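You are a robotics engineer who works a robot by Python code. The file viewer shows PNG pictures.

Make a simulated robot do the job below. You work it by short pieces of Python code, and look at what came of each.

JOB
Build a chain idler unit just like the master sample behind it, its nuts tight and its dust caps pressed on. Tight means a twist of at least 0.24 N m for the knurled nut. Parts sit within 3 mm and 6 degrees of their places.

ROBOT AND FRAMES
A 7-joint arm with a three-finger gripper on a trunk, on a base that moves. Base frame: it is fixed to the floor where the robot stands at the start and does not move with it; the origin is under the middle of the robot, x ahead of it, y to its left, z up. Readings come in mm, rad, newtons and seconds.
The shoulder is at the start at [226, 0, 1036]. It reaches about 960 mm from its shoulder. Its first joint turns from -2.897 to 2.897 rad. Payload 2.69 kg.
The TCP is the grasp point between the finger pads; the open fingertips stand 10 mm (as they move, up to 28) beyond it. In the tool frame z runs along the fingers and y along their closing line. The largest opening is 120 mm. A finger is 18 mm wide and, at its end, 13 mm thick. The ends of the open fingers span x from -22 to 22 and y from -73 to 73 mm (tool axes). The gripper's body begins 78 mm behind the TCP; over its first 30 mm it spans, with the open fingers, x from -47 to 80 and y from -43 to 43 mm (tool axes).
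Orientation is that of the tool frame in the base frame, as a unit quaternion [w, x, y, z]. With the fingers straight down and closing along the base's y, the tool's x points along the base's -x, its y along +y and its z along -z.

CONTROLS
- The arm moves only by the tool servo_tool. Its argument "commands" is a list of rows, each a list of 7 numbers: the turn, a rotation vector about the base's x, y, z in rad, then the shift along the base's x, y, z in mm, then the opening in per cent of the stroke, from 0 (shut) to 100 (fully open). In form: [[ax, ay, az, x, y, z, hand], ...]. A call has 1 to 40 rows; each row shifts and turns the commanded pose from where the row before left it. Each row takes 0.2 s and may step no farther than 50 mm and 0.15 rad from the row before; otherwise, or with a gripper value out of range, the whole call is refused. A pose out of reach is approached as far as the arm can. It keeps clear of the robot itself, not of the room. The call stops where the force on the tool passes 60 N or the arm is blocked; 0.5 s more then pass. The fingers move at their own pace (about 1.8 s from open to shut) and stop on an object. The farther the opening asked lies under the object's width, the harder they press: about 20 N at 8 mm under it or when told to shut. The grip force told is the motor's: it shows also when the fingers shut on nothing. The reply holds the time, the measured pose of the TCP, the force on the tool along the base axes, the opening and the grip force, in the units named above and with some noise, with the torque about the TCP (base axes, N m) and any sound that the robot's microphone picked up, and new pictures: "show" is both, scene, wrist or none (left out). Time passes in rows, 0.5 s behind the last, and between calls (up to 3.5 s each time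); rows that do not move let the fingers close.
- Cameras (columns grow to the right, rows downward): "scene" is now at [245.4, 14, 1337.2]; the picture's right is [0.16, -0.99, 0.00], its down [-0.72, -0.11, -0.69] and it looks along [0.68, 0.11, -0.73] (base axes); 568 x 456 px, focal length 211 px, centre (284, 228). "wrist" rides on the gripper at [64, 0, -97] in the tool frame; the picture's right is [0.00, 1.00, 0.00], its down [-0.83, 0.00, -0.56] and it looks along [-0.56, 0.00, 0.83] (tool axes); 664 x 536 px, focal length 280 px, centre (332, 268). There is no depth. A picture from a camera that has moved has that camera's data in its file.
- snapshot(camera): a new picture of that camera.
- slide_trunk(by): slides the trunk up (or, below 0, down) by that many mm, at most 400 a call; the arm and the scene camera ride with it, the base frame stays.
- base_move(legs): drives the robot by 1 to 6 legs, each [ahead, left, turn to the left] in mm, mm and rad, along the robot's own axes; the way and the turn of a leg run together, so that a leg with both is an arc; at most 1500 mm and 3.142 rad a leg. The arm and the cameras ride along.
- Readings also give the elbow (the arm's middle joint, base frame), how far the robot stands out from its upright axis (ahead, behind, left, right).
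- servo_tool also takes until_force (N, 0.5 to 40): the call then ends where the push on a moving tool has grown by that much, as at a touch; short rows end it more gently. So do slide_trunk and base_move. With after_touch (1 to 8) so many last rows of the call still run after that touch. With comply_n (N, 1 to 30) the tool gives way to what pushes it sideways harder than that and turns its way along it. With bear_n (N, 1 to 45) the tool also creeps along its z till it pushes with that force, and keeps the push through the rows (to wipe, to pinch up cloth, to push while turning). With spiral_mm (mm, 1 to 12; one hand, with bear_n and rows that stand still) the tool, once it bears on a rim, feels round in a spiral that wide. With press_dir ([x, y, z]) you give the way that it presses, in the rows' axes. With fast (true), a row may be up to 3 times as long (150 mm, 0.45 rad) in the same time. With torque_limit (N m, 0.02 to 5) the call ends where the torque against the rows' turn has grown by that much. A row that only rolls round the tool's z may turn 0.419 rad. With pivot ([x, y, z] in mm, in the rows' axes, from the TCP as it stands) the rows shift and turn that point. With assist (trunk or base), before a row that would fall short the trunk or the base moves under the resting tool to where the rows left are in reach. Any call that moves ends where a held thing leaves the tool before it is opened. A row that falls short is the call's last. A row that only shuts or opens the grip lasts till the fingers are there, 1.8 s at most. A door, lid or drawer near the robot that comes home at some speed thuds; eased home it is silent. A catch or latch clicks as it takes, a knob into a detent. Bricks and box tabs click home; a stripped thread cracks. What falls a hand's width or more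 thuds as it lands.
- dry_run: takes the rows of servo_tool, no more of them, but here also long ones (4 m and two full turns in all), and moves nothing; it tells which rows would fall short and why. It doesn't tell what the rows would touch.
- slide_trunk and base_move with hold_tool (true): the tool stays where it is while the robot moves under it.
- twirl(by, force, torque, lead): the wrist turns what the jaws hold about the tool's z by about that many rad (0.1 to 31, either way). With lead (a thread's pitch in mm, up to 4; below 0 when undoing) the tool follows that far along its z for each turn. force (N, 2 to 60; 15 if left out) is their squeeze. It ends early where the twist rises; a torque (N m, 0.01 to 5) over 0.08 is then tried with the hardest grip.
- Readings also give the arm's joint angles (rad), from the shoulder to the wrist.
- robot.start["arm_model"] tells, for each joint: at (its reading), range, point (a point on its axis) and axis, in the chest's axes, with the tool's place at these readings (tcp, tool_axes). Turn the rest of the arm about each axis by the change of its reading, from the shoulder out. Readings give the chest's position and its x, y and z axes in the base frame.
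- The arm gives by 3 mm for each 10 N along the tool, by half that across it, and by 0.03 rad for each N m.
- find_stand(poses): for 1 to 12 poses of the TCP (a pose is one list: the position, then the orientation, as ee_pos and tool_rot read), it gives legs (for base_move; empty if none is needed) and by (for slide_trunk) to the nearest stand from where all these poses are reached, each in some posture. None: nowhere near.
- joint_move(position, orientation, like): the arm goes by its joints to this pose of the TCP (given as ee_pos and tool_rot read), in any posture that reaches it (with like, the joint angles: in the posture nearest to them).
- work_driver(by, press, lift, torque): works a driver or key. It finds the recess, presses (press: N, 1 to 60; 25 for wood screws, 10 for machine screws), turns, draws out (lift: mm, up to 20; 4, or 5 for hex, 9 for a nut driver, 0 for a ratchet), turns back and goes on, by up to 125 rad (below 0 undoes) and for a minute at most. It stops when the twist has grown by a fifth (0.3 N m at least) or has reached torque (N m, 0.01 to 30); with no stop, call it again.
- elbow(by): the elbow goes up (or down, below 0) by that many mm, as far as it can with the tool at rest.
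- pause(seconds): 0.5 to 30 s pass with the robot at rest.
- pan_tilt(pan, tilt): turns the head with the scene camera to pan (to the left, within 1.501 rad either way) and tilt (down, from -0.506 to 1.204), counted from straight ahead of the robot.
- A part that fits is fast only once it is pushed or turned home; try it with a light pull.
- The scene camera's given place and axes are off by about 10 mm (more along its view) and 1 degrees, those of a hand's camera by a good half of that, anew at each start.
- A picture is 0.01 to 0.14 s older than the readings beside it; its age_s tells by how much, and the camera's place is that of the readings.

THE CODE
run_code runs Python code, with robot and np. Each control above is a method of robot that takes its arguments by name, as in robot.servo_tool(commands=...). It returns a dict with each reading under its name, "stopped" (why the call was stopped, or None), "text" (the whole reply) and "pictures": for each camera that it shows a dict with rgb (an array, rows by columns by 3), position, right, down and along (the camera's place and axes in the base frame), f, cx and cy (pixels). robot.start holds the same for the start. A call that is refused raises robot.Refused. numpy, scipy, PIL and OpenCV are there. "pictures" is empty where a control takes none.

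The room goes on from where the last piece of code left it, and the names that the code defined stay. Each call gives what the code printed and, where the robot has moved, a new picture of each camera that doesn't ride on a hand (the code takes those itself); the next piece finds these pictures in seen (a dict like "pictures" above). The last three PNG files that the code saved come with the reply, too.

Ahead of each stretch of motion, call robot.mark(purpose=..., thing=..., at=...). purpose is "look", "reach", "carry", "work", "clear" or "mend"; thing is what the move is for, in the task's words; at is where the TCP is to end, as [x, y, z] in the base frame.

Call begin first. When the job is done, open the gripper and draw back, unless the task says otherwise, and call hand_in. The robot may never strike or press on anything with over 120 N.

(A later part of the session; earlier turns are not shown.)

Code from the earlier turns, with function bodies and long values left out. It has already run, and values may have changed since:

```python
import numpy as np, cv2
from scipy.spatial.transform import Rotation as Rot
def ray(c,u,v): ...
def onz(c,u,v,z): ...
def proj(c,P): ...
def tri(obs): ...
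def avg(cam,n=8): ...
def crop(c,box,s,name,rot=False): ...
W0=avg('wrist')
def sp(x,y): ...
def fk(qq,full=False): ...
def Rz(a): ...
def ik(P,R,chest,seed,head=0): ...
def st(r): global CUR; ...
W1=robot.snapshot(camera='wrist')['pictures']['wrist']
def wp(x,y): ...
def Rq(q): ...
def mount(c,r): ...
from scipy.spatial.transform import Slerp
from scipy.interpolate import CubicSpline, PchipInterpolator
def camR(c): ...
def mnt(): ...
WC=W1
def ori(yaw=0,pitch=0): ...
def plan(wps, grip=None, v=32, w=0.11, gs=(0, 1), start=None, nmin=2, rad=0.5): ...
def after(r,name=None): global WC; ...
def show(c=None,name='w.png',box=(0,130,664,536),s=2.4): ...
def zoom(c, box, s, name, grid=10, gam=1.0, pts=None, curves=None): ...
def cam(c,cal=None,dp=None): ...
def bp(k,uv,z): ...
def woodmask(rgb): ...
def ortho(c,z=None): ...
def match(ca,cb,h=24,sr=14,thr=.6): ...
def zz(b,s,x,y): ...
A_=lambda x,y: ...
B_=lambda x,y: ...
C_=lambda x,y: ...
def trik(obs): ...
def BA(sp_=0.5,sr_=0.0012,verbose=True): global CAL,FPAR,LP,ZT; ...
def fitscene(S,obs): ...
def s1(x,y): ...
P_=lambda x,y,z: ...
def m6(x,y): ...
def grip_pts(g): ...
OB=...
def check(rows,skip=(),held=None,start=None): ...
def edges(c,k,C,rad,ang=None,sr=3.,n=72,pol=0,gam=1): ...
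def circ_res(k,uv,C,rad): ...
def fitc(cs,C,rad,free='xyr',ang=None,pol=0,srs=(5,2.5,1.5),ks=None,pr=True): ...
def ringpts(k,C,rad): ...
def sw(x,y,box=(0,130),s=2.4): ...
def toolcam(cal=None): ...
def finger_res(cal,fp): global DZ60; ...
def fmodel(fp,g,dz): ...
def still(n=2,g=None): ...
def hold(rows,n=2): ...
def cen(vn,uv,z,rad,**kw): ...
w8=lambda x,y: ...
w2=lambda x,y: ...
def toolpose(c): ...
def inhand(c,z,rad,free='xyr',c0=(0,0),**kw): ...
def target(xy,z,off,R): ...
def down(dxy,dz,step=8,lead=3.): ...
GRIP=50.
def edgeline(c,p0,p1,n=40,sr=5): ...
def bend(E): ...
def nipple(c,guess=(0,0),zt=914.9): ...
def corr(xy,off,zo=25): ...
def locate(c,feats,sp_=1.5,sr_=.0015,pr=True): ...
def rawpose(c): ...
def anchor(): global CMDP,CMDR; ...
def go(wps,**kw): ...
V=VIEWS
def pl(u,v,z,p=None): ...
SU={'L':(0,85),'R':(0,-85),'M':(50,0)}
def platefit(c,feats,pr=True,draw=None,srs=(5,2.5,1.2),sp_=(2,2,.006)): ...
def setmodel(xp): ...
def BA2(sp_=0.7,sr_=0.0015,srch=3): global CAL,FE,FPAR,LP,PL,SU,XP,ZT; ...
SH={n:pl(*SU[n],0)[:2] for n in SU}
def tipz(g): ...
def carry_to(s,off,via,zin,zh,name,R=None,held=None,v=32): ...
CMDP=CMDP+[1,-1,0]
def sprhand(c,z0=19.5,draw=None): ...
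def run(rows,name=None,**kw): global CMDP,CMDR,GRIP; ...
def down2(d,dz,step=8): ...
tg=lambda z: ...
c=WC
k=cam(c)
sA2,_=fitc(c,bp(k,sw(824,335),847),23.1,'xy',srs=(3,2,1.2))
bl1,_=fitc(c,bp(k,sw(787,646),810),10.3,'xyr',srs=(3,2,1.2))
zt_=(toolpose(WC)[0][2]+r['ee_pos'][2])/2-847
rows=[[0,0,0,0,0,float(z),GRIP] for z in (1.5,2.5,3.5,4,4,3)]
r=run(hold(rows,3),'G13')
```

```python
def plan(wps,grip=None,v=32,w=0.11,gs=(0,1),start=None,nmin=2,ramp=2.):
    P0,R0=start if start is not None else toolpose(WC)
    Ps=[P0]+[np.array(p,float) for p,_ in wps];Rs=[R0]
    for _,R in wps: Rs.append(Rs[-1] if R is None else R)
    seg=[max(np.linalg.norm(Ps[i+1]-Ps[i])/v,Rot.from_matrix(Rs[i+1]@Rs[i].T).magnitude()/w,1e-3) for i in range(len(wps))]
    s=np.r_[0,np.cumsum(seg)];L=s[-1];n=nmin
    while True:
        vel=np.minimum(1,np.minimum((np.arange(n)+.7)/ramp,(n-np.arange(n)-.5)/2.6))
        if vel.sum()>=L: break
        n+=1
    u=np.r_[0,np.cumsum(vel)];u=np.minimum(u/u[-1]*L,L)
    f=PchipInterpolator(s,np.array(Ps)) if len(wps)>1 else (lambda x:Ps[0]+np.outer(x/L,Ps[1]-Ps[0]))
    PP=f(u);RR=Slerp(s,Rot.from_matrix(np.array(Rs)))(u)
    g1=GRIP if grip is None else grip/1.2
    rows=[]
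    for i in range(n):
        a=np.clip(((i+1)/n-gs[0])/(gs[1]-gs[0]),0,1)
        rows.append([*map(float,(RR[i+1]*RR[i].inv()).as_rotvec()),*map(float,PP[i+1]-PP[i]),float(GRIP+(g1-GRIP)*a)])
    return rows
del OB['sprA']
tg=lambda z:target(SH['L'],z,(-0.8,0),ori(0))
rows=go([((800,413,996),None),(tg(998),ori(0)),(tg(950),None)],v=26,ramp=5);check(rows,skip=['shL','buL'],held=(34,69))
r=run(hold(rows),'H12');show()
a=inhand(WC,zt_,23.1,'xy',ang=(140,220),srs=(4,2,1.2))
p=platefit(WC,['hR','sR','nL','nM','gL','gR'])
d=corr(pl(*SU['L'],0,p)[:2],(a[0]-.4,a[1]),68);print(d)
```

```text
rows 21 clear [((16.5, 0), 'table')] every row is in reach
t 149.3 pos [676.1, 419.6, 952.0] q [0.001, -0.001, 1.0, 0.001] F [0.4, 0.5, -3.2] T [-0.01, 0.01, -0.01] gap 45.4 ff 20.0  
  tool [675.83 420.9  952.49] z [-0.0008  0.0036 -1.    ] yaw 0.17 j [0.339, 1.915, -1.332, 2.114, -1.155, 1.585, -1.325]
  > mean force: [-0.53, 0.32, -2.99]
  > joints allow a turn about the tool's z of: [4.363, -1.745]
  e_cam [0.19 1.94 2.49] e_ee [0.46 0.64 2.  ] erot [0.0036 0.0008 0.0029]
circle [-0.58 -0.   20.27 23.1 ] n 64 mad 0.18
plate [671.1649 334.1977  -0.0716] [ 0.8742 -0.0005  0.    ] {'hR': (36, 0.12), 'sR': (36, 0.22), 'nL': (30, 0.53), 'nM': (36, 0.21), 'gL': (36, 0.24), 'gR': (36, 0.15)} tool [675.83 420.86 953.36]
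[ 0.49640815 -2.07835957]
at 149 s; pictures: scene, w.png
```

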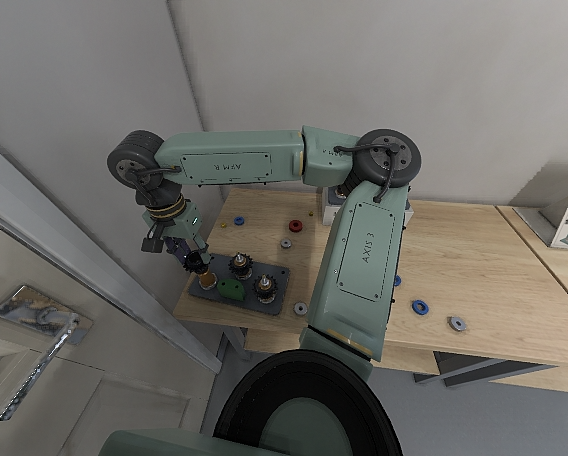

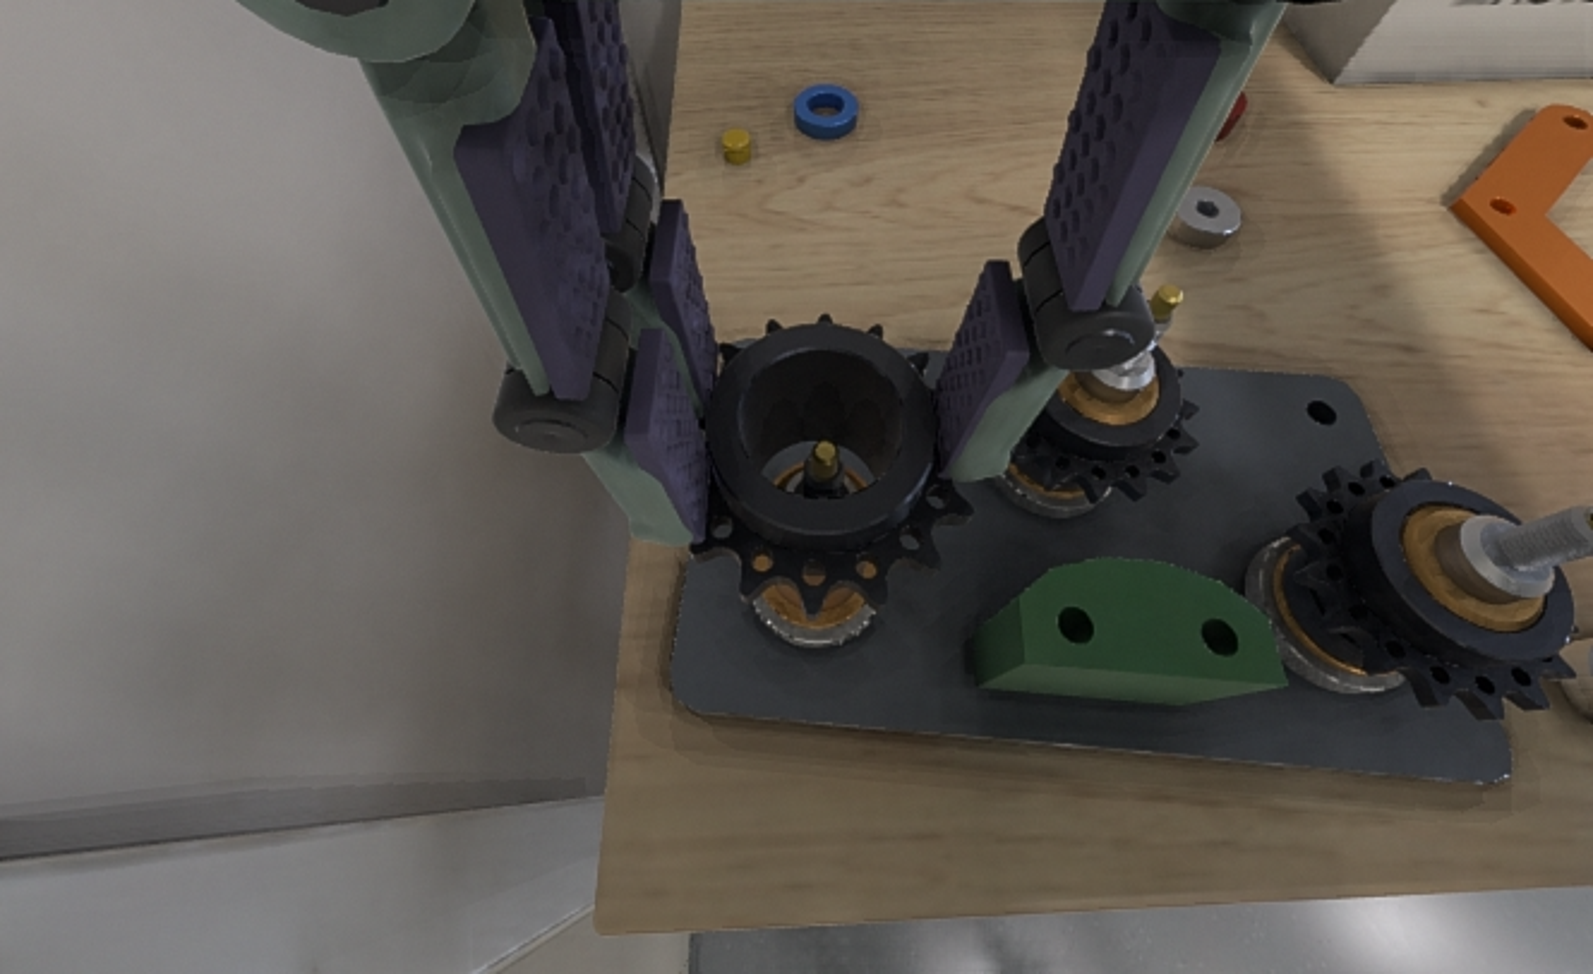

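```python
CMDP=CMDP+[0,0.7,1.5]
P,R=toolpose(WC)
r=run(down2((0.3,-1.9),P[2]-(871.9+20.3-0.6)),'I19',until_force=9,comply_n=2);show()
if toolpose(WC)[0][2]<894:
    robot.mark(purpose='clear',thing='sprocket',at=[676,419,950])
    r=run(still(1,58),'I20')
bl1,_=fitc([V['H11'],V['G4'],V['G6']],[928.9,410.8,810],10.3,'xyzr',srs=(3,2,1.2));fitc([V['G4']],bl1[:3],18,'r',srs=(3,2,1.2))
bl3,_=fitc([W1,V['G3']],[768,-99,bl1[2]],10.3,'xy',srs=(4,2,1.2));bl2,_=fitc([W1,W0],[697,-152,bl1[2]],10.3,'xy',srs=(3,2,1.2))
fitc([V['G3']],bl3[:3],10.3,'xyz',srs=(2,1.2));fitc([W1],bl2[:3],18,'xyr',srs=(2,1.2));fitc([W1],bl3[:3],18,'xyr',srs=(2,1.2))
```

```text
t 152.9 pos [676.2, 418.0, 893.3] q [0.001, -0.001, 1.0, 0.002] F [0.3, 0.5, -3.3] T [-0.01, -0.03, -0.02] gap 45.4 ff 19.6 STOP stopped in row 10: the force on the tool changed by as much as was asked; the commanded pose now lies on the row's line, as far along as the tool got
  tool [675.44 418.65 893.45] z [ 0.0002  0.0022 -1.    ] yaw 0.17 j [0.333, 1.852, -1.452, 2.175, -1.274, 1.504, -1.297]
  > joints allow a turn about the tool's z of: [4.363, -1.745]
  > stopped in row 10: the force on the tool changed by as much as was asked; the commanded pose now lies on the row's line, as far along as the tool got
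  e_cam [-0.57  0.63  3.26] e_ee [ 0.19 -0.02  3.11] erot [ 0.0013 -0.0004  0.0023]
t 154.1 pos [675.0, 419.0, 898.4] q [0.001, -0.001, 1.0, 0.002] F [-0.5, -0.1, -0.3] T [0.03, -0.01, 0.01] gap 58.0 ff 0.1  
  tool [677.13 420.31 897.29] z [ 0.0005  0.0013 -1.    ] yaw 0.24 j [0.333, 1.855, -1.443, 2.171, -1.265, 1.51, -1.3]
  > mean force: [-0.31, 0.12, -0.13]
  > joints allow a turn about the tool's z of: [4.363, -1.745]
  e_cam [1.31 1.99 3.91] e_ee [-0.82  0.67  5.03] erot [-0.0009 -0.0003  0.0012]
circle [929.37 411.12 808.88  10.18] n 178 mad 0.25
circle [929.37 411.12 808.88  17.92] n 68 mad 0.17
circle [ 769.   -100.29  808.88   10.3 ] n 143 mad 0.39
circle [ 697.2  -153.48  808.88   10.3 ] n 144 mad 0.16
circle [ 769.8  -100.3   808.01   10.3 ] n 72 mad 0.16
circle [ 697.1  -153.5   808.88   17.9 ] n 70 mad 0.1
circle [ 769.64 -100.71  808.88   18.07] n 70 mad 0.12
at 154 s; pictures: scene, w.png
```

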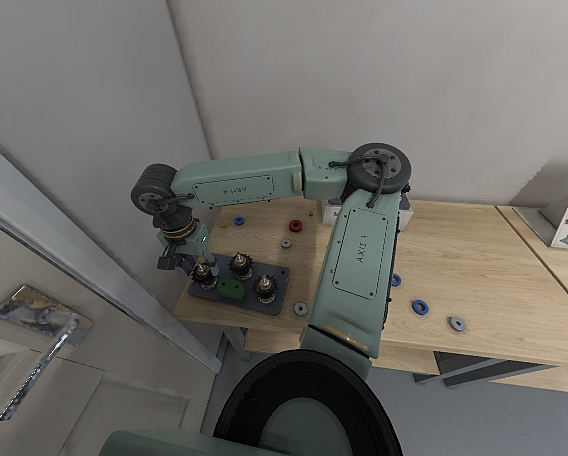

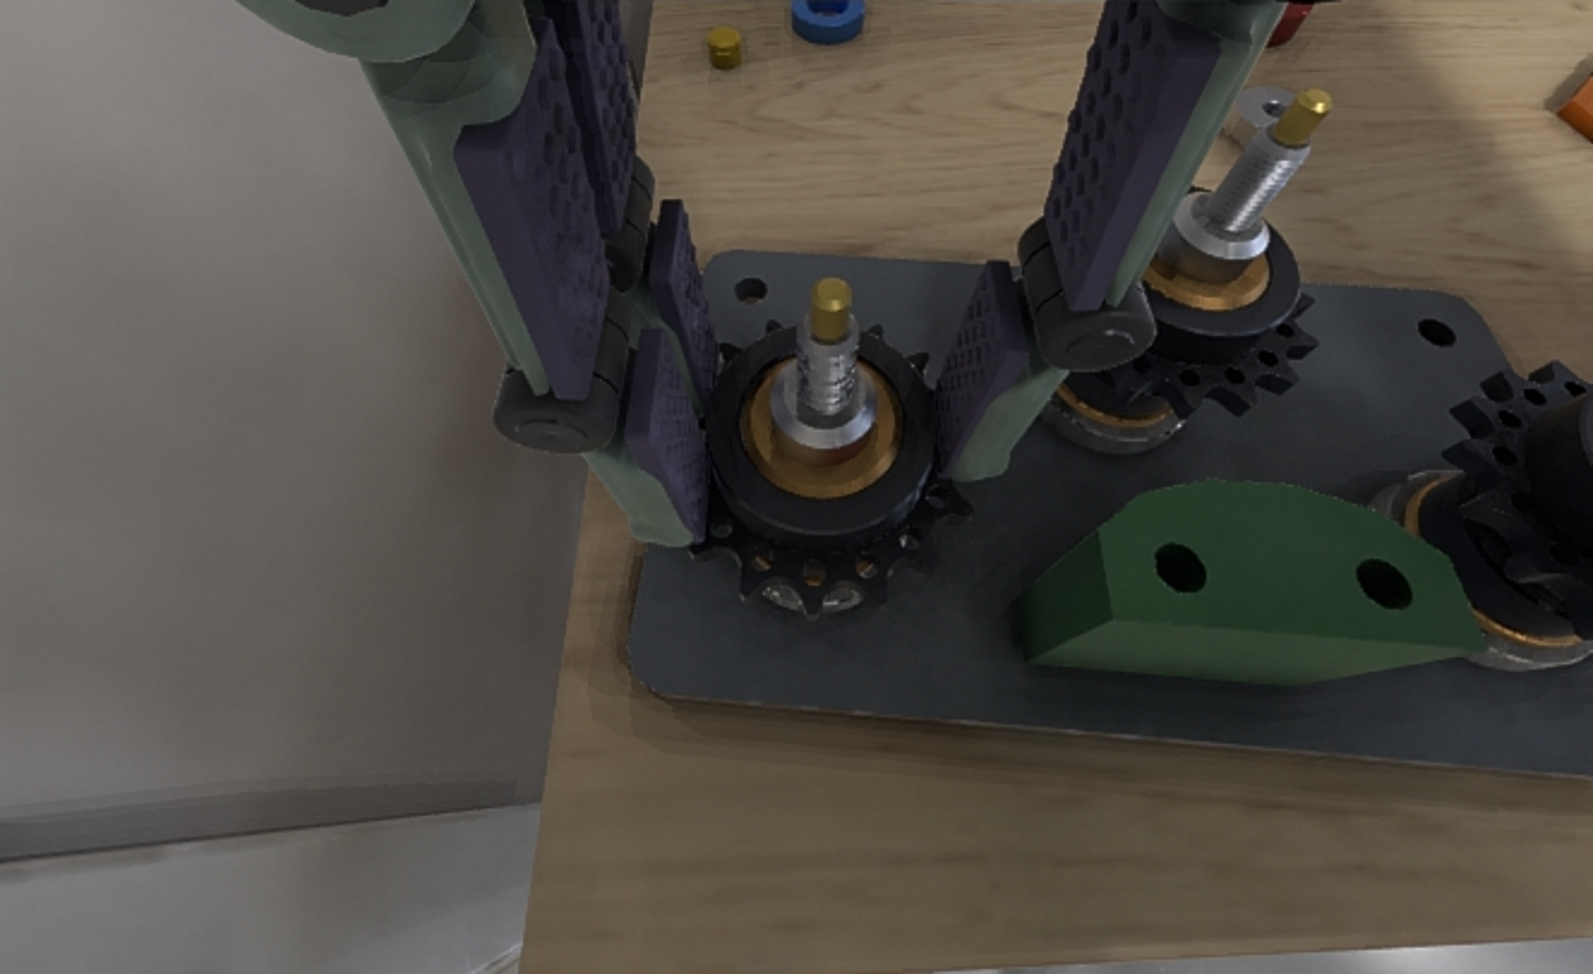

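```python
anchor()
OB['spL']=(*SH['L'],34,860);OB['hubL']=(*SH['L'],23,872)
OB['blue1']=(bl1[0],bl1[1],18,809);OB['blue2']=(bl2[0],bl2[1],18,809);OB['blue3']=(bl3[0],bl3[1],18,809)
rows=go([((CMDP[0],CMDP[1],952),None),((790,415,950),None),((bl1[0]-2,bl1[1],872),ori(0)),((bl1[0],bl1[1],829.3),None)],grip=48,gs=(.3,.7))
check(rows,skip=['blue1'])
robot.mark(purpose='reach',thing='blue spacer',at=[929,411,829])
r=run(hold(rows,1)+still(1,22)+still(2,22),'G14');show()
a=inhand(WC,20,10.3,'xyz');inhand(WC,20,18,'xyz',ang=(100,260))
```

```text
rows 14 clear [((1.2, 13), 'table'), ((5.5, 0), 'hubL'), ((7.8, 12), 'cap2'), ((11.7, 0), 'buL'), ((14.9, 0), 'spL'), ((16.8, 0), 'guide18'), ((18.2, 1), 'shL')] every row is in reach
t 159.0 pos [929.3, 412.2, 829.2] q [0.002, 0.0, 1.0, 0.0] F [0.2, -0.7, 6.3] T [-0.05, 0.02, -0.02] gap 34.6 ff 20.2  
  tool [929.18 410.95 828.87] z [ 0.0033  0.0002 -1.    ] yaw -0.02 j [0.241, 1.672, -1.621, 1.431, -1.468, 1.534, -1.957]
  > mean force: [0.15, -0.13, 1.32]
  > joints allow a turn about the tool's z of: [5.061, -1.047]
  e_cam [-0.18 -0.17 -0.43] e_ee [-0.07  1.08 -0.1 ] erot [ 0.0002 -0.0033 -0.0003]
circle [-1.32  0.46 20.63 10.3 ] n 68 mad 0.19
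circle [-1.51  0.39 20.55 18.  ] n 72 mad 0.21
at 159 s; pictures: scene, w.png
```

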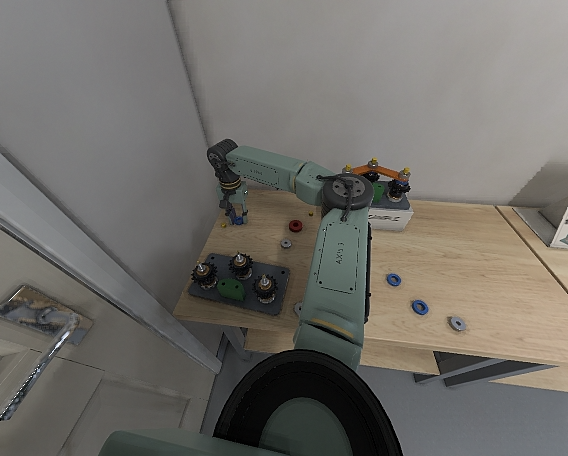

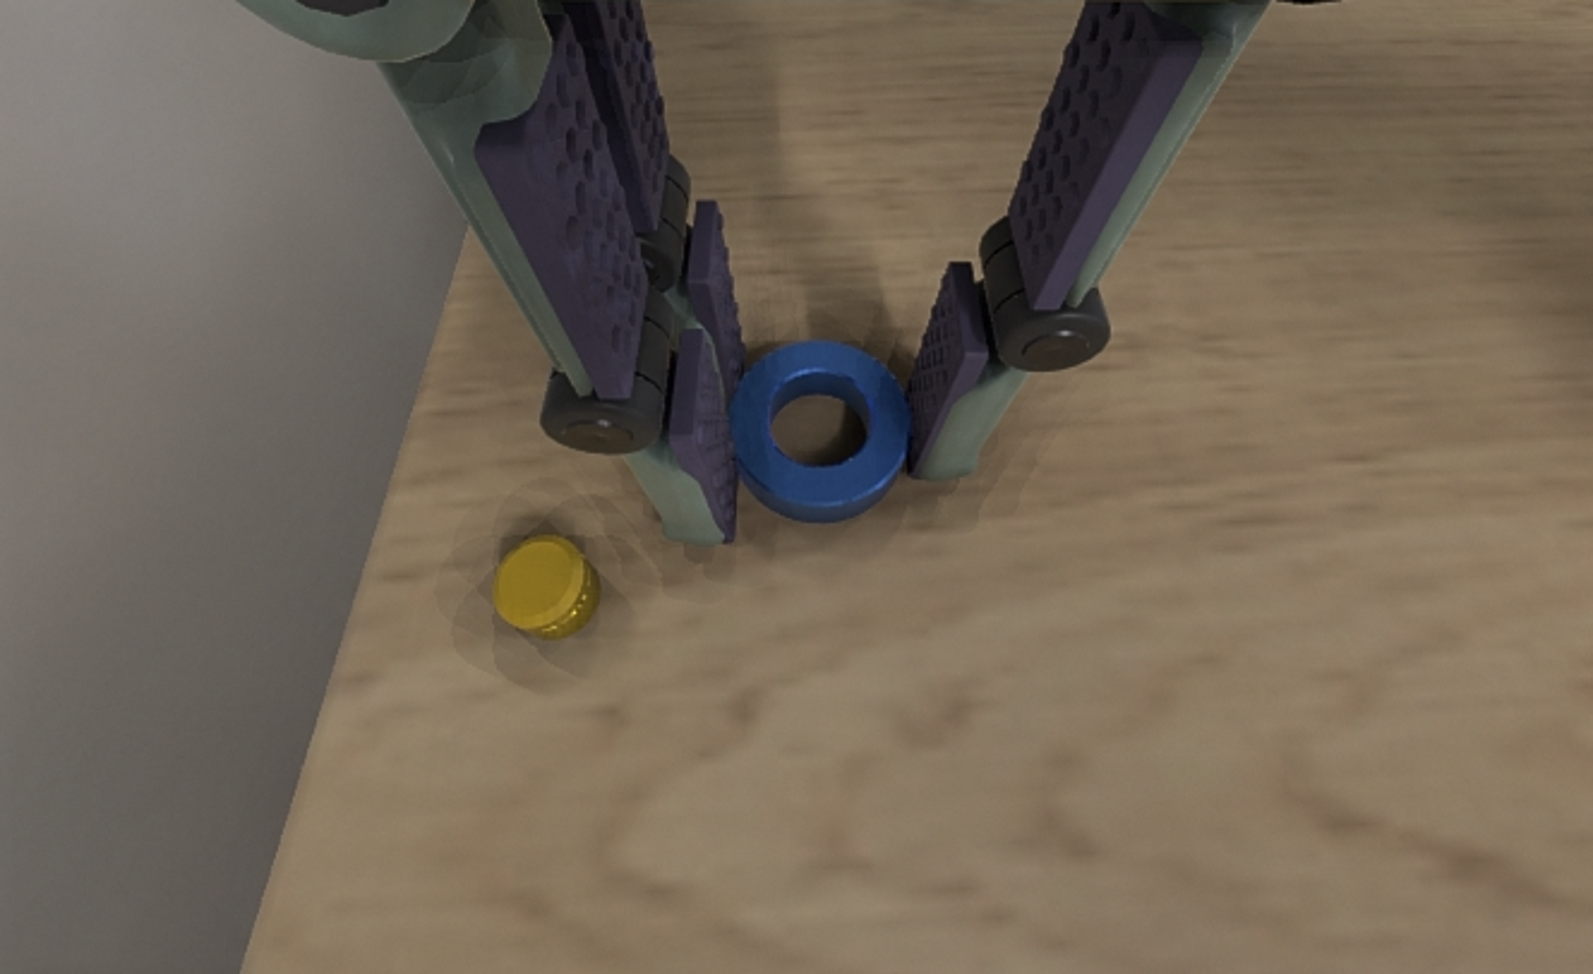

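```python
del OB['blue1']
def carry_to(s,off,via,zin,zh,name,R=None,held=None,v=30,ramp=3.5):
    R=ori(0) if R is None else R
    tg=lambda z:target(SH[s],z,off,R)
    rows=go(via+[(tg(zin),R),(tg(zh),None)],v=v,ramp=ramp);check(rows,skip=['sh'+s],held=held)
    return run(hold(rows),name)
robot.mark(purpose='carry',thing='blue spacer',at=[676,419,904])
r=carry_to('L',(-1.3,.4),[((CMDP[0]-2,CMDP[1],862),None),((770,416,960),None)],958,922,'H13',held=(18,30));show()
a=inhand(WC,20.5,18,'xyz',ang=(100,260),c0=(-1.3,.4))
p=platefit(WC,['hL','hR','nL','nM','gL','gR']);print(nipple(WC))
d=corr(pl(*SU['L'],0,p)[:2],a,30);print(d)
```

```text
rows 15 clear [((1.8, 0), 'table'), ((13.3, 1), 'cap2'), ((17.7, 14), 'buL'), ((19.6, 14), 'hubL')] every row is in reach
t 162.6 pos [673.9, 418.4, 918.3] q [0.002, 0.0, 1.0, 0.0] F [-0.1, 0.0, -0.1] T [0.01, 0.02, 0.02] gap 34.6 ff 19.9  
  tool [673.91 419.64 918.58] z [ 0.0035  0.0011 -1.    ] yaw 0.01 j [0.333, 1.871, -1.393, 2.157, -1.229, 1.548, -1.297]
  > mean force: [-0.2, 0.42, -0.4]
  > joints allow a turn about the tool's z of: [4.363, -1.745]
  e_cam [-1.23  1.08 -3.42] e_ee [-1.24 -0.16 -3.7 ] erot [ 0.0011 -0.0035  0.0001]
circle [-2.21  0.52 22.06 18.  ] n 72 mad 0.25
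plate [670.7075 334.856   -0.0693] [ 0.4632  0.0002 -0.0007] {'hL': (33, 0.11), 'hR': (36, 0.28), 'nL': (36, 0.24), 'nM': (36, 0.13), 'gL': (36, 0.27), 'gR': (36, 0.22)} tool [673.98 419.66 919.09]
circle [-2.8   0.07  4.49  3.  ] n 72 mad 0.08
[-2.80389236  0.06914109  4.48625547  3.        ]
[ 0.2705191  -0.55887517]
at 163 s; pictures: scene, w.png
```

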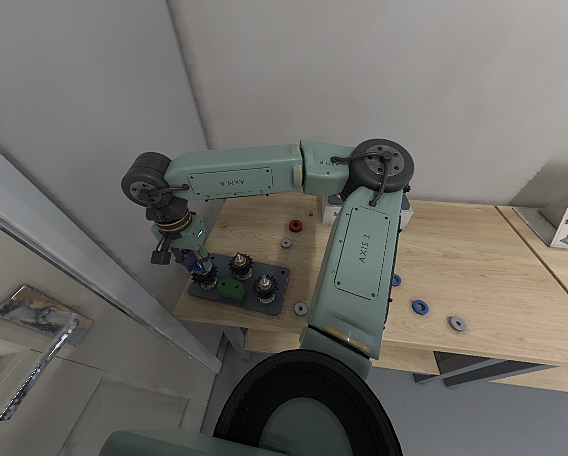

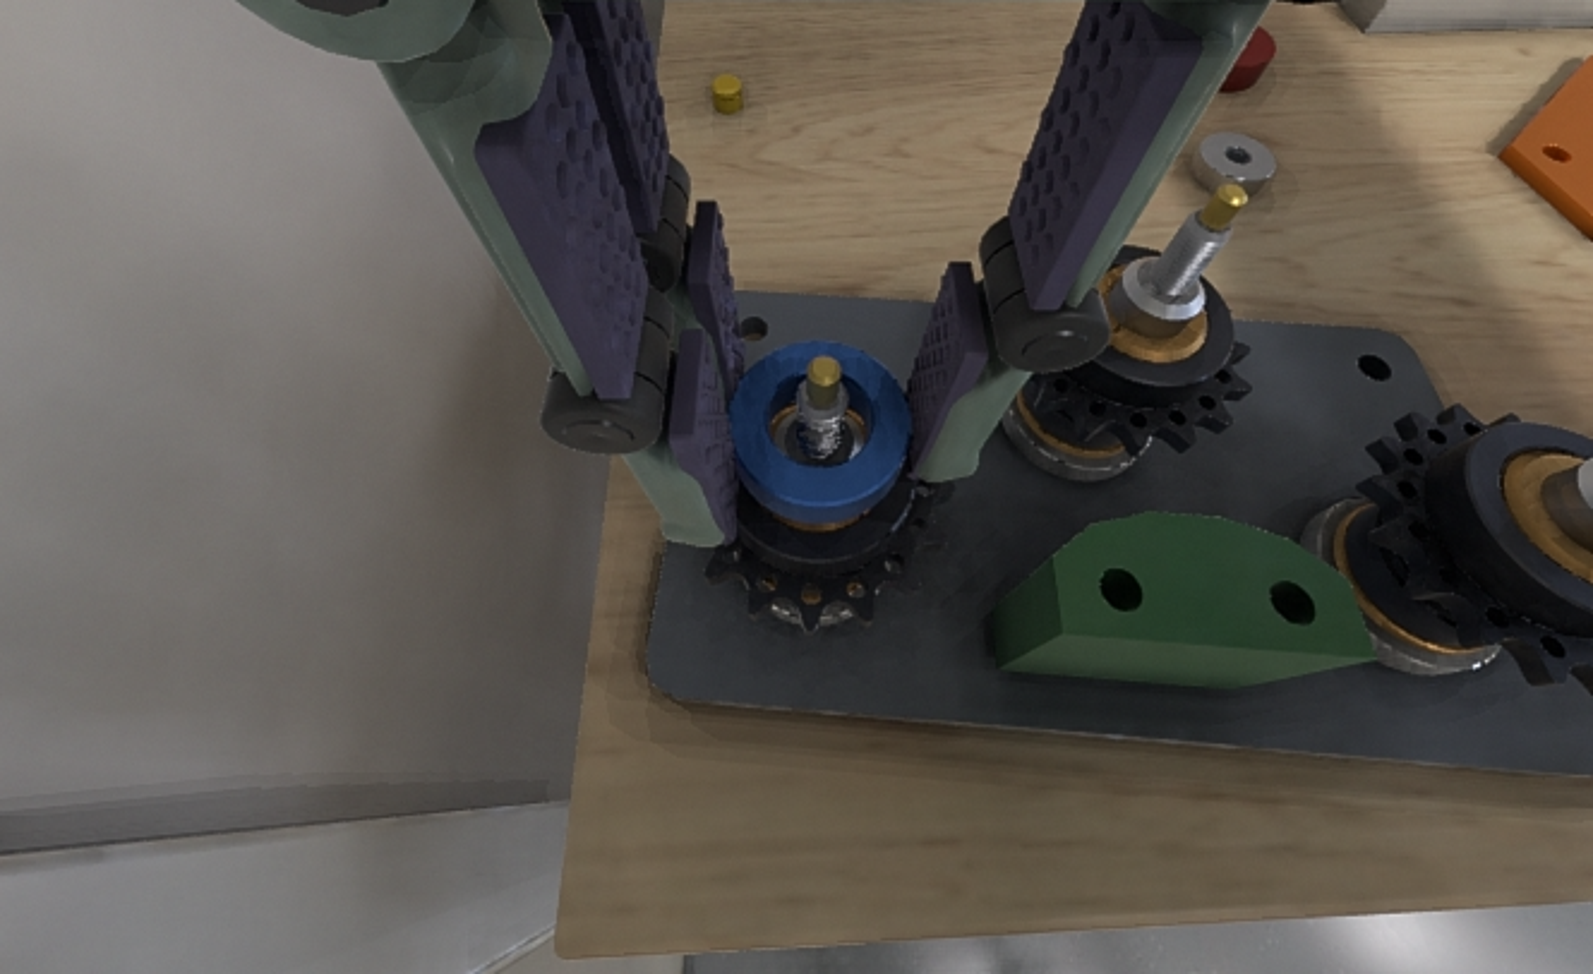

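```python
CMDP=CMDP+[-.4,0,-1.3]
P,R=toolpose(WC)
r=run(down((0.9,-0.45),P[2]-(873.6+30.4-0.8),step=4,lead=2),'I21',until_force=8,comply_n=2)
assert toolpose(WC)[0][2]<906
robot.mark(purpose='clear',thing='blue spacer',at=[676,419,952])
r=run(still(1,48),'I22');show(s=1.6)
p=platefit(WC,['hL','hR','nL','nM','gL','gR']);fitc(WC,pl(*SU['L'],884,p),18,'z',ang=(-60,60),srs=(3,2,1.2))
OB['blL']=(*SH['L'],18,885)
rows=go([((CMDP[0],CMDP[1],955),None),((715,330,968),ori(-4)),((755,80,950),ori(-14)),((bl3[0]+.6,bl3[1]+2,875),ori(-20)),((bl3[0]+.6,bl3[1],829.6),None)],grip=48)
check(rows,skip=['blue3'])
```

```text
t 164.0 pos [676.5, 418.2, 903.6] q [0.003, 0.001, 1.0, 0.0] F [1.1, -0.1, 3.4] T [0.01, 0.02, -0.01] gap 34.6 ff 20.2  
  tool [675.62 418.74 903.97] z [ 0.0066  0.0033 -1.    ] yaw -0.0 j [0.333, 1.854, -1.426, 2.171, -1.262, 1.527, -1.29]
  > joints allow a turn about the tool's z of: [4.363, -1.745]
  e_cam [ 0.23  0.54 -0.13] e_ee [ 1.1 -0.  -0.5] erot [ 0.003  -0.0057 -0.0001]
t 164.8 pos [674.2, 418.2, 901.7] q [0.003, 0.001, 1.0, 0.0] F [0.3, 0.3, -0.7] T [-0.02, 0.0, -0.04] gap 48.1 ff 0.1  
  tool [674.76 419.43 902.97] z [ 0.004   0.0019 -1.    ] yaw -0.05 j [0.333, 1.854, -1.428, 2.171, -1.264, 1.527, -1.29]
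  > mean force: [0.45, -0.09, 0.85]
  > joints allow a turn about the tool's z of: [4.363, -1.745]
  e_cam [-0.97  1.1  -1.06] e_ee [-1.53 -0.14 -2.34] erot [ 0.0009 -0.0017 -0.001 ]
plate [670.5862 335.057   -0.0684] [-0.1437  0.0002 -0.0009] {'hL': (36, 0.1), 'hR': (36, 0.45), 'nL': (29, 0.22), 'nM': (36, 0.26), 'gL': (36, 0.2), 'gR': (36, 0.17)} tool [674.84 419.45 902.89]
circle [676.4  419.87 883.82  18.  ] n 64 mad 0.33
rows 23 clear [((1.2, 22), 'table'), ((5.5, 0), 'blL'), ((7.1, 0), 'hubL'), ((9.0, 0), 'buL'), ((14.0, 0), 'shL'), ((19.0, 0), 'spL'), ((21.3, 0), 'guide18'), ((22.2, 4), 'shM')] every row is in reach
at 165 s; pictures: scene, w.png
```

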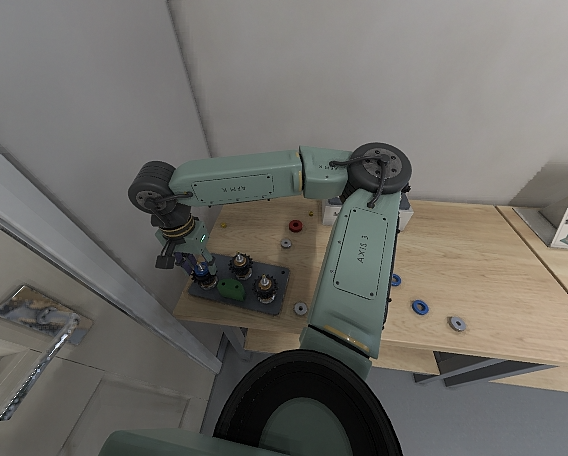

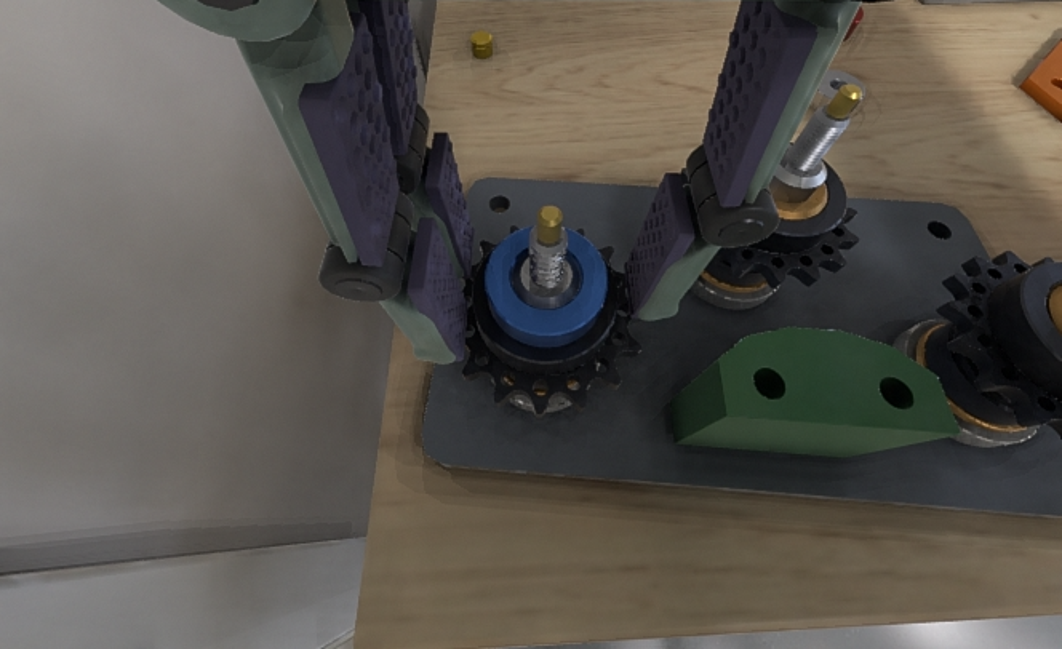

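```python
robot.mark(purpose='reach',thing='blue spacer',at=[770,-100,830])
r=run(hold(rows,1)+still(1,22)+still(2,22),'G15');show(name='a.png',s=1.6)
a=inhand(WC,20.5,10.3,'xyz');a2=inhand(WC,20.5,18,'xyz',ang=(100,260),c0=a[:2]);a=(a+a2)/2
assert 33<r['finger_gap']<37 and abs(a[0])<3 and 17<a[2]<23
del OB['blue3']
robot.mark(purpose='carry',thing='blue spacer',at=[720,331,904])
r=carry_to('M',a,[((CMDP[0],CMDP[1]+4,862),None),((740,200,958),ori(-6))],958,922,'H14',held=(18,30));show()
zt_=a[2];a=inhand(WC,zt_,18,'xy',ang=(100,260),c0=a[:2])
p=platefit(WC,['hL','hR','nL','nM','nR','sR']);print(nipple(WC))
d=corr(pl(*SU['M'],0,p)[:2],a,30);print(d)
```

```text
t 170.9 pos [769.3, -99.2, 827.9] q [-0.001, 0.173, 0.985, 0.0] F [-0.4, -0.1, 1.2] T [0.01, -0.06, 0.02] gap 34.3 ff 19.7  
  tool [769.67 -98.91 828.24] z [-0.004   0.0012 -1.    ] yaw -19.98 j [1.6, 1.607, -1.525, 2.03, -1.515, 1.597, -2.363]
  > mean force: [0.45, 0.49, 1.27]
  > joints allow a turn about the tool's z of: [5.411, -0.524]
  e_cam [ 0.08  1.37 -1.36] e_ee [-0.3   1.09 -1.7 ] erot [0.0012 0.004  0.0003]
circle [-0.24  0.49 19.98 10.3 ] n 69 mad 0.25
circle [-1.35  0.67 21.36 18.  ] n 72 mad 0.15
rows 20 clear [((1.3, 0), 'table'), ((16.9, 19), 'buM'), ((18.9, 19), 'hubM')] every row is in reach
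t 175.4 pos [718.8, 329.6, 922.1] q [0.001, 0.0, 1.0, 0.003] F [-1.1, 0.0, 0.3] T [-0.03, -0.01, -0.01] gap 34.3 ff 19.6  
  tool [718.26 328.79 922.85] z [ 0.0009  0.0065 -1.    ] yaw -0.04 j [0.632, 1.857, -1.353, 2.22, -1.215, 1.559, -1.524]
  > mean force: [-0.07, -0.4, -0.08]
  > joints allow a turn about the tool's z of: [4.538, -1.571]
  e_cam [-1.36 -1.29  0.85] e_ee [-0.82 -0.48  0.1 ] erot [ 0.0065 -0.0009 -0.0007]
circle [-0.8   0.54 20.67 18.  ] n 72 mad 0.09
plate [670.6146 333.1772  -0.0711] [-0.0627 -0.0002 -0.0008] {'hL': (36, 0.1), 'hR': (36, 0.15), 'nL': (36, 0.12), 'nM': (35, 0.17), 'nR': (36, 0.21), 'sR': (36, 0.08)} tool [718.33 328.77 922.84]
circle [-2.39  0.8   8.24  3.  ] n 70 mad 0.15
[-2.3884407   0.79711489  8.23826101  3.        ]
[1.34791906 0.11894714]
at 175 s; pictures: scene, a.png, w.png
```

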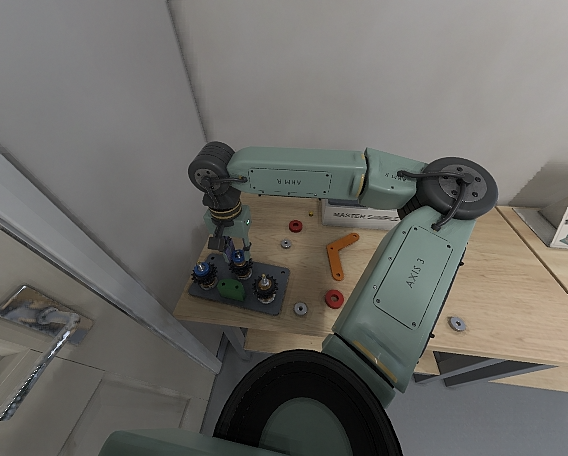

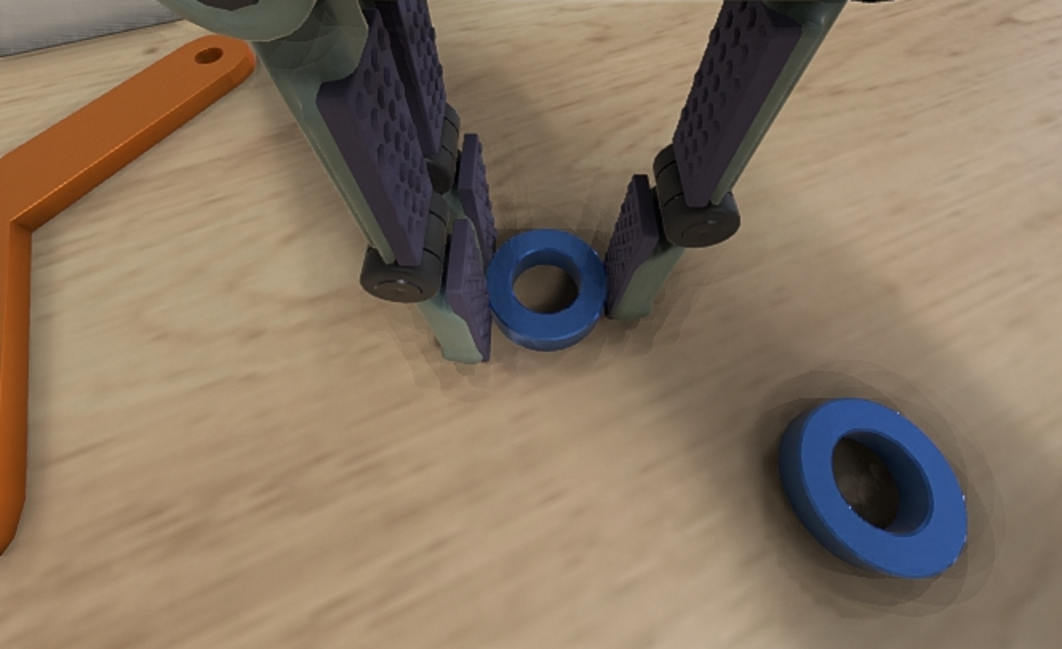

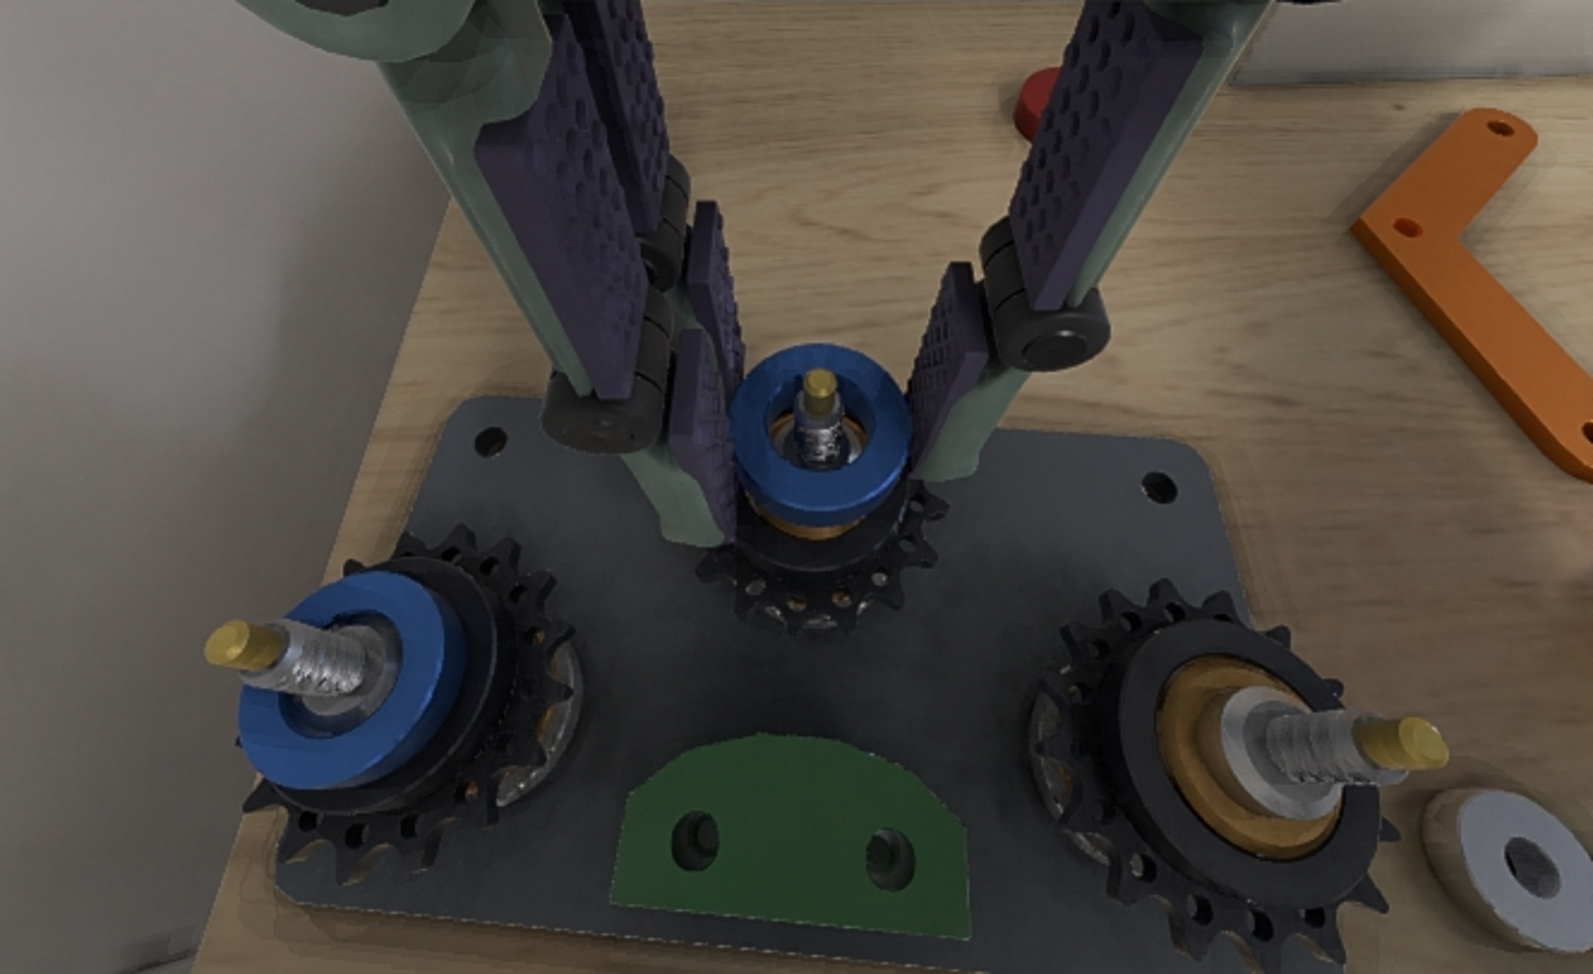

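```python
P,R=toolpose(WC)
r=run(down((1.2,0.1),P[2]-(873.8+30.4-0.8),step=4,lead=2.5),'I23',until_force=8,comply_n=2)
assert toolpose(WC)[0][2]<906.5
robot.mark(purpose='clear',thing='blue spacer',at=[720,331,952])
r=run(still(1,48),'I24');show(s=1.6)
p=platefit(WC,['hL','hR','nL','nM','nR','sR']);fitc(WC,pl(*SU['M'],884,p),18,'z',ang=(-60,60),srs=(3,2,1.2))
OB['blM']=(*SH['M'],18,885)
rows=go([((CMDP[0],CMDP[1],955),None),((735,210,965),ori(-6)),((725,20,950),ori(-15)),((bl2[0],bl2[1]+2,875),ori(-20)),((bl2[0],bl2[1],829.8),None)],grip=48)
check(rows,skip=['blue2'])
```

```text
t 176.9 pos [721.1, 330.0, 903.5] q [0.0, 0.0, 1.0, 0.003] F [-0.3, 0.4, -0.3] T [-0.02, -0.02, 0.02] gap 34.3 ff 19.7  
  tool [719.34 330.66 903.16] z [-0.0007  0.0058 -1.    ] yaw -0.09 j [0.628, 1.836, -1.398, 2.231, -1.257, 1.534, -1.52]
  > joints allow a turn about the tool's z of: [4.538, -1.571]
  e_cam [-1.26  0.66  0.5 ] e_ee [ 0.5  -0.    0.84] erot [ 0.0042  0.0009 -0.0014]
t 177.5 pos [721.1, 330.1, 903.4] q [0.0, 0.0, 1.0, 0.003] F [0.5, 0.9, 1.1] T [0.01, 0.01, -0.01] gap 48.6 ff 0.1  
  tool [719.3  330.78 903.09] z [-0.0003  0.006  -1.    ] yaw -0.08 j [0.628, 1.836, -1.398, 2.232, -1.258, 1.534, -1.52]
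  > mean force: [-0.02, 0.02, 0.04]
  > joints allow a turn about the tool's z of: [4.538, -1.571]
  e_cam [-1.11  0.61  0.29] e_ee [ 0.69 -0.07  0.61] erot [ 0.0033  0.0003 -0.0008]
plate [669.5708 334.8664  -0.0717] [ 0.5321 -0.0003 -0.0018] {'hL': (29, 0.12), 'hR': (36, 0.12), 'nL': (36, 0.07), 'nM': (36, 0.1), 'nR': (21, 0.11), 'sR': (36, 0.07)} tool [719.47 330.75 903.73]
circle [719.48 331.28 884.35  18.  ] n 66 mad 0.23
rows 21 clear [((3.0, 20), 'table'), ((5.8, 0), 'blM'), ((8.0, 0), 'hubM'), ((9.8, 0), 'buM'), ((13.7, 0), 'shM'), ((20.0, 0), 'spM')] every row is in reach
at 178 s; pictures: scene, w.png
```

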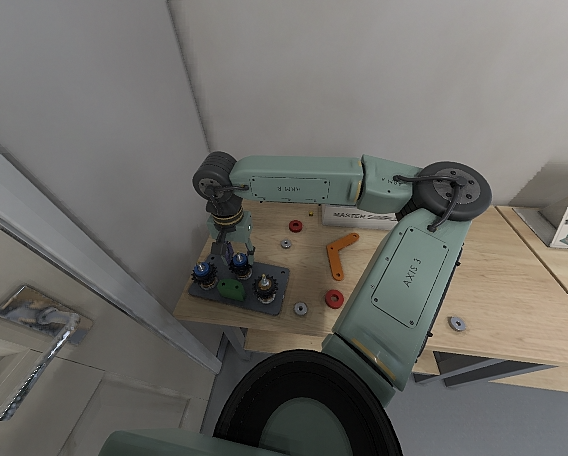

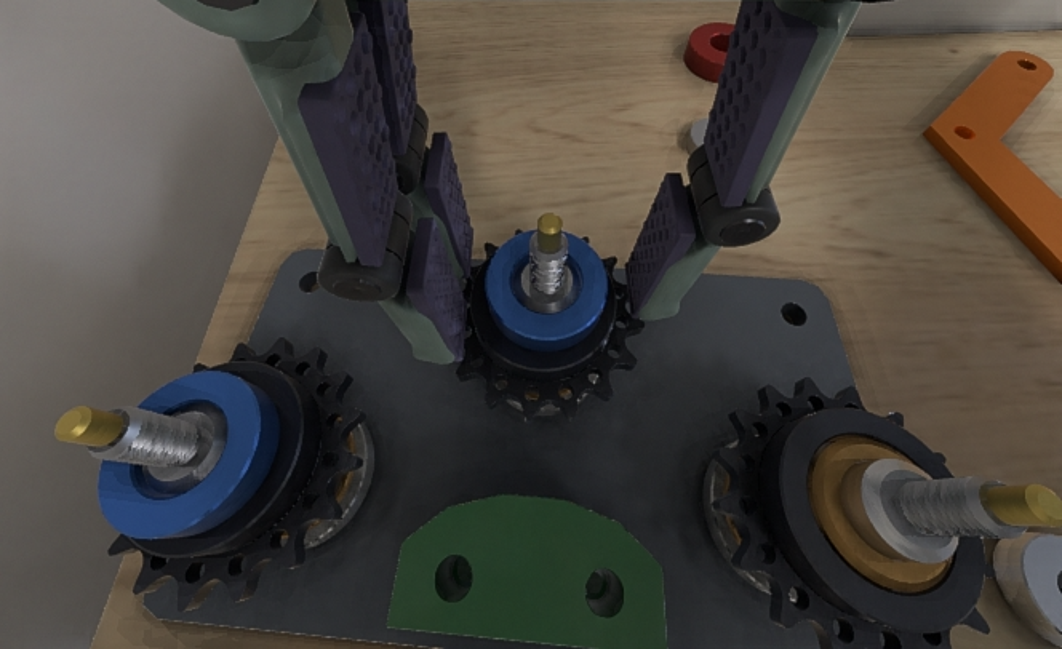

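```python
robot.mark(purpose='reach',thing='blue spacer',at=[697,-153,830])
r=run(hold(rows,1)+still(1,22)+still(2,22),'G16');show(name='a.png',s=1.6)
a=inhand(WC,20.5,10.3,'xyz');a2=inhand(WC,20.5,18,'xyz',ang=(100,260),c0=a[:2]);a=(a+a2)/2
assert 33<r['finger_gap']<37 and abs(a[0])<3 and 17<a[2]<23.5
del OB['blue2']
robot.mark(purpose='carry',thing='blue spacer',at=[665,249,904])
r=carry_to('R',a,[((CMDP[0],CMDP[1]+4,862),None),((700,120,958),ori(-6))],958,922,'H15',held=(18,30));show()
zt_=a[2];a=inhand(WC,zt_,18,'xy',ang=(100,260),c0=a[:2])
p=platefit(WC,['hL','hR','nR','gL','gR']);print(nipple(WC))
d=corr(pl(*SU['R'],0,p)[:2],a,30);print(d)
```

```text
t 183.4 pos [696.2, -153.3, 830.9] q [0.0, 0.174, 0.985, -0.001] F [0.5, -0.2, 0.9] T [0.01, -0.03, 0.03] gap 34.4 ff 20.2  
  tool [ 697.36 -152.11  830.71] z [ 0.0018 -0.0037 -1.    ] yaw -20.05 j [1.843, 1.595, -1.508, 2.112, -1.52, 1.613, -2.524]
  > mean force: [0.18, -0.15, 0.02]
  > joints allow a turn about the tool's z of: [5.585, -0.349]
  e_cam [0.15 1.37 0.91] e_ee [-1.    0.18  1.1 ] erot [-0.0037 -0.0018 -0.0009]
circle [-0.32  0.59 22.15 10.3 ] n 64 mad 0.28
circle [-1.53  0.86 23.88 18.  ] n 71 mad 0.15
rows 20 clear [((3.6, 0), 'table'), ((18.8, 19), 'buR'), ((20.7, 19), 'hubR')] every row is in reach
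t 187.9 pos [662.1, 249.5, 922.7] q [0.001, -0.001, 1.0, 0.001] F [0.3, 0.4, -0.5] T [-0.07, -0.01, -0.02] gap 34.4 ff 19.9  
  tool [662.37 250.19 921.95] z [ 0.0005 -0.0002 -1.    ] yaw -0.03 j [0.918, 1.845, -1.23, 2.468, -1.138, 1.559, -1.55]
  > mean force: [0.16, -0.21, -0.57]
  > joints allow a turn about the tool's z of: [4.712, -1.571]
  e_cam [-1.26  1.56 -0.05] e_ee [-1.53  0.87  0.7 ] erot [-0.0002 -0.0005 -0.0006]
circle [-0.73  0.61 23.02 18.  ] n 70 mad 0.18
plate [670.4376 333.8253  -0.0745] [ 0.5725 -0.0001 -0.0008] {'hL': (36, 0.44), 'hR': (36, 0.14), 'nR': (34, 0.22), 'gL': (36, 0.14), 'gR': (36, 0.23)} tool [662.44 250.18 922.58]
circle [-1.79 -1.23  7.98  3.  ] n 69 mad 0.12
[-1.78838296 -1.23105467  7.97597315  3.        ]
[ 0.8952817  -1.72953299]
at 188 s; pictures: scene, a.png, w.png
```

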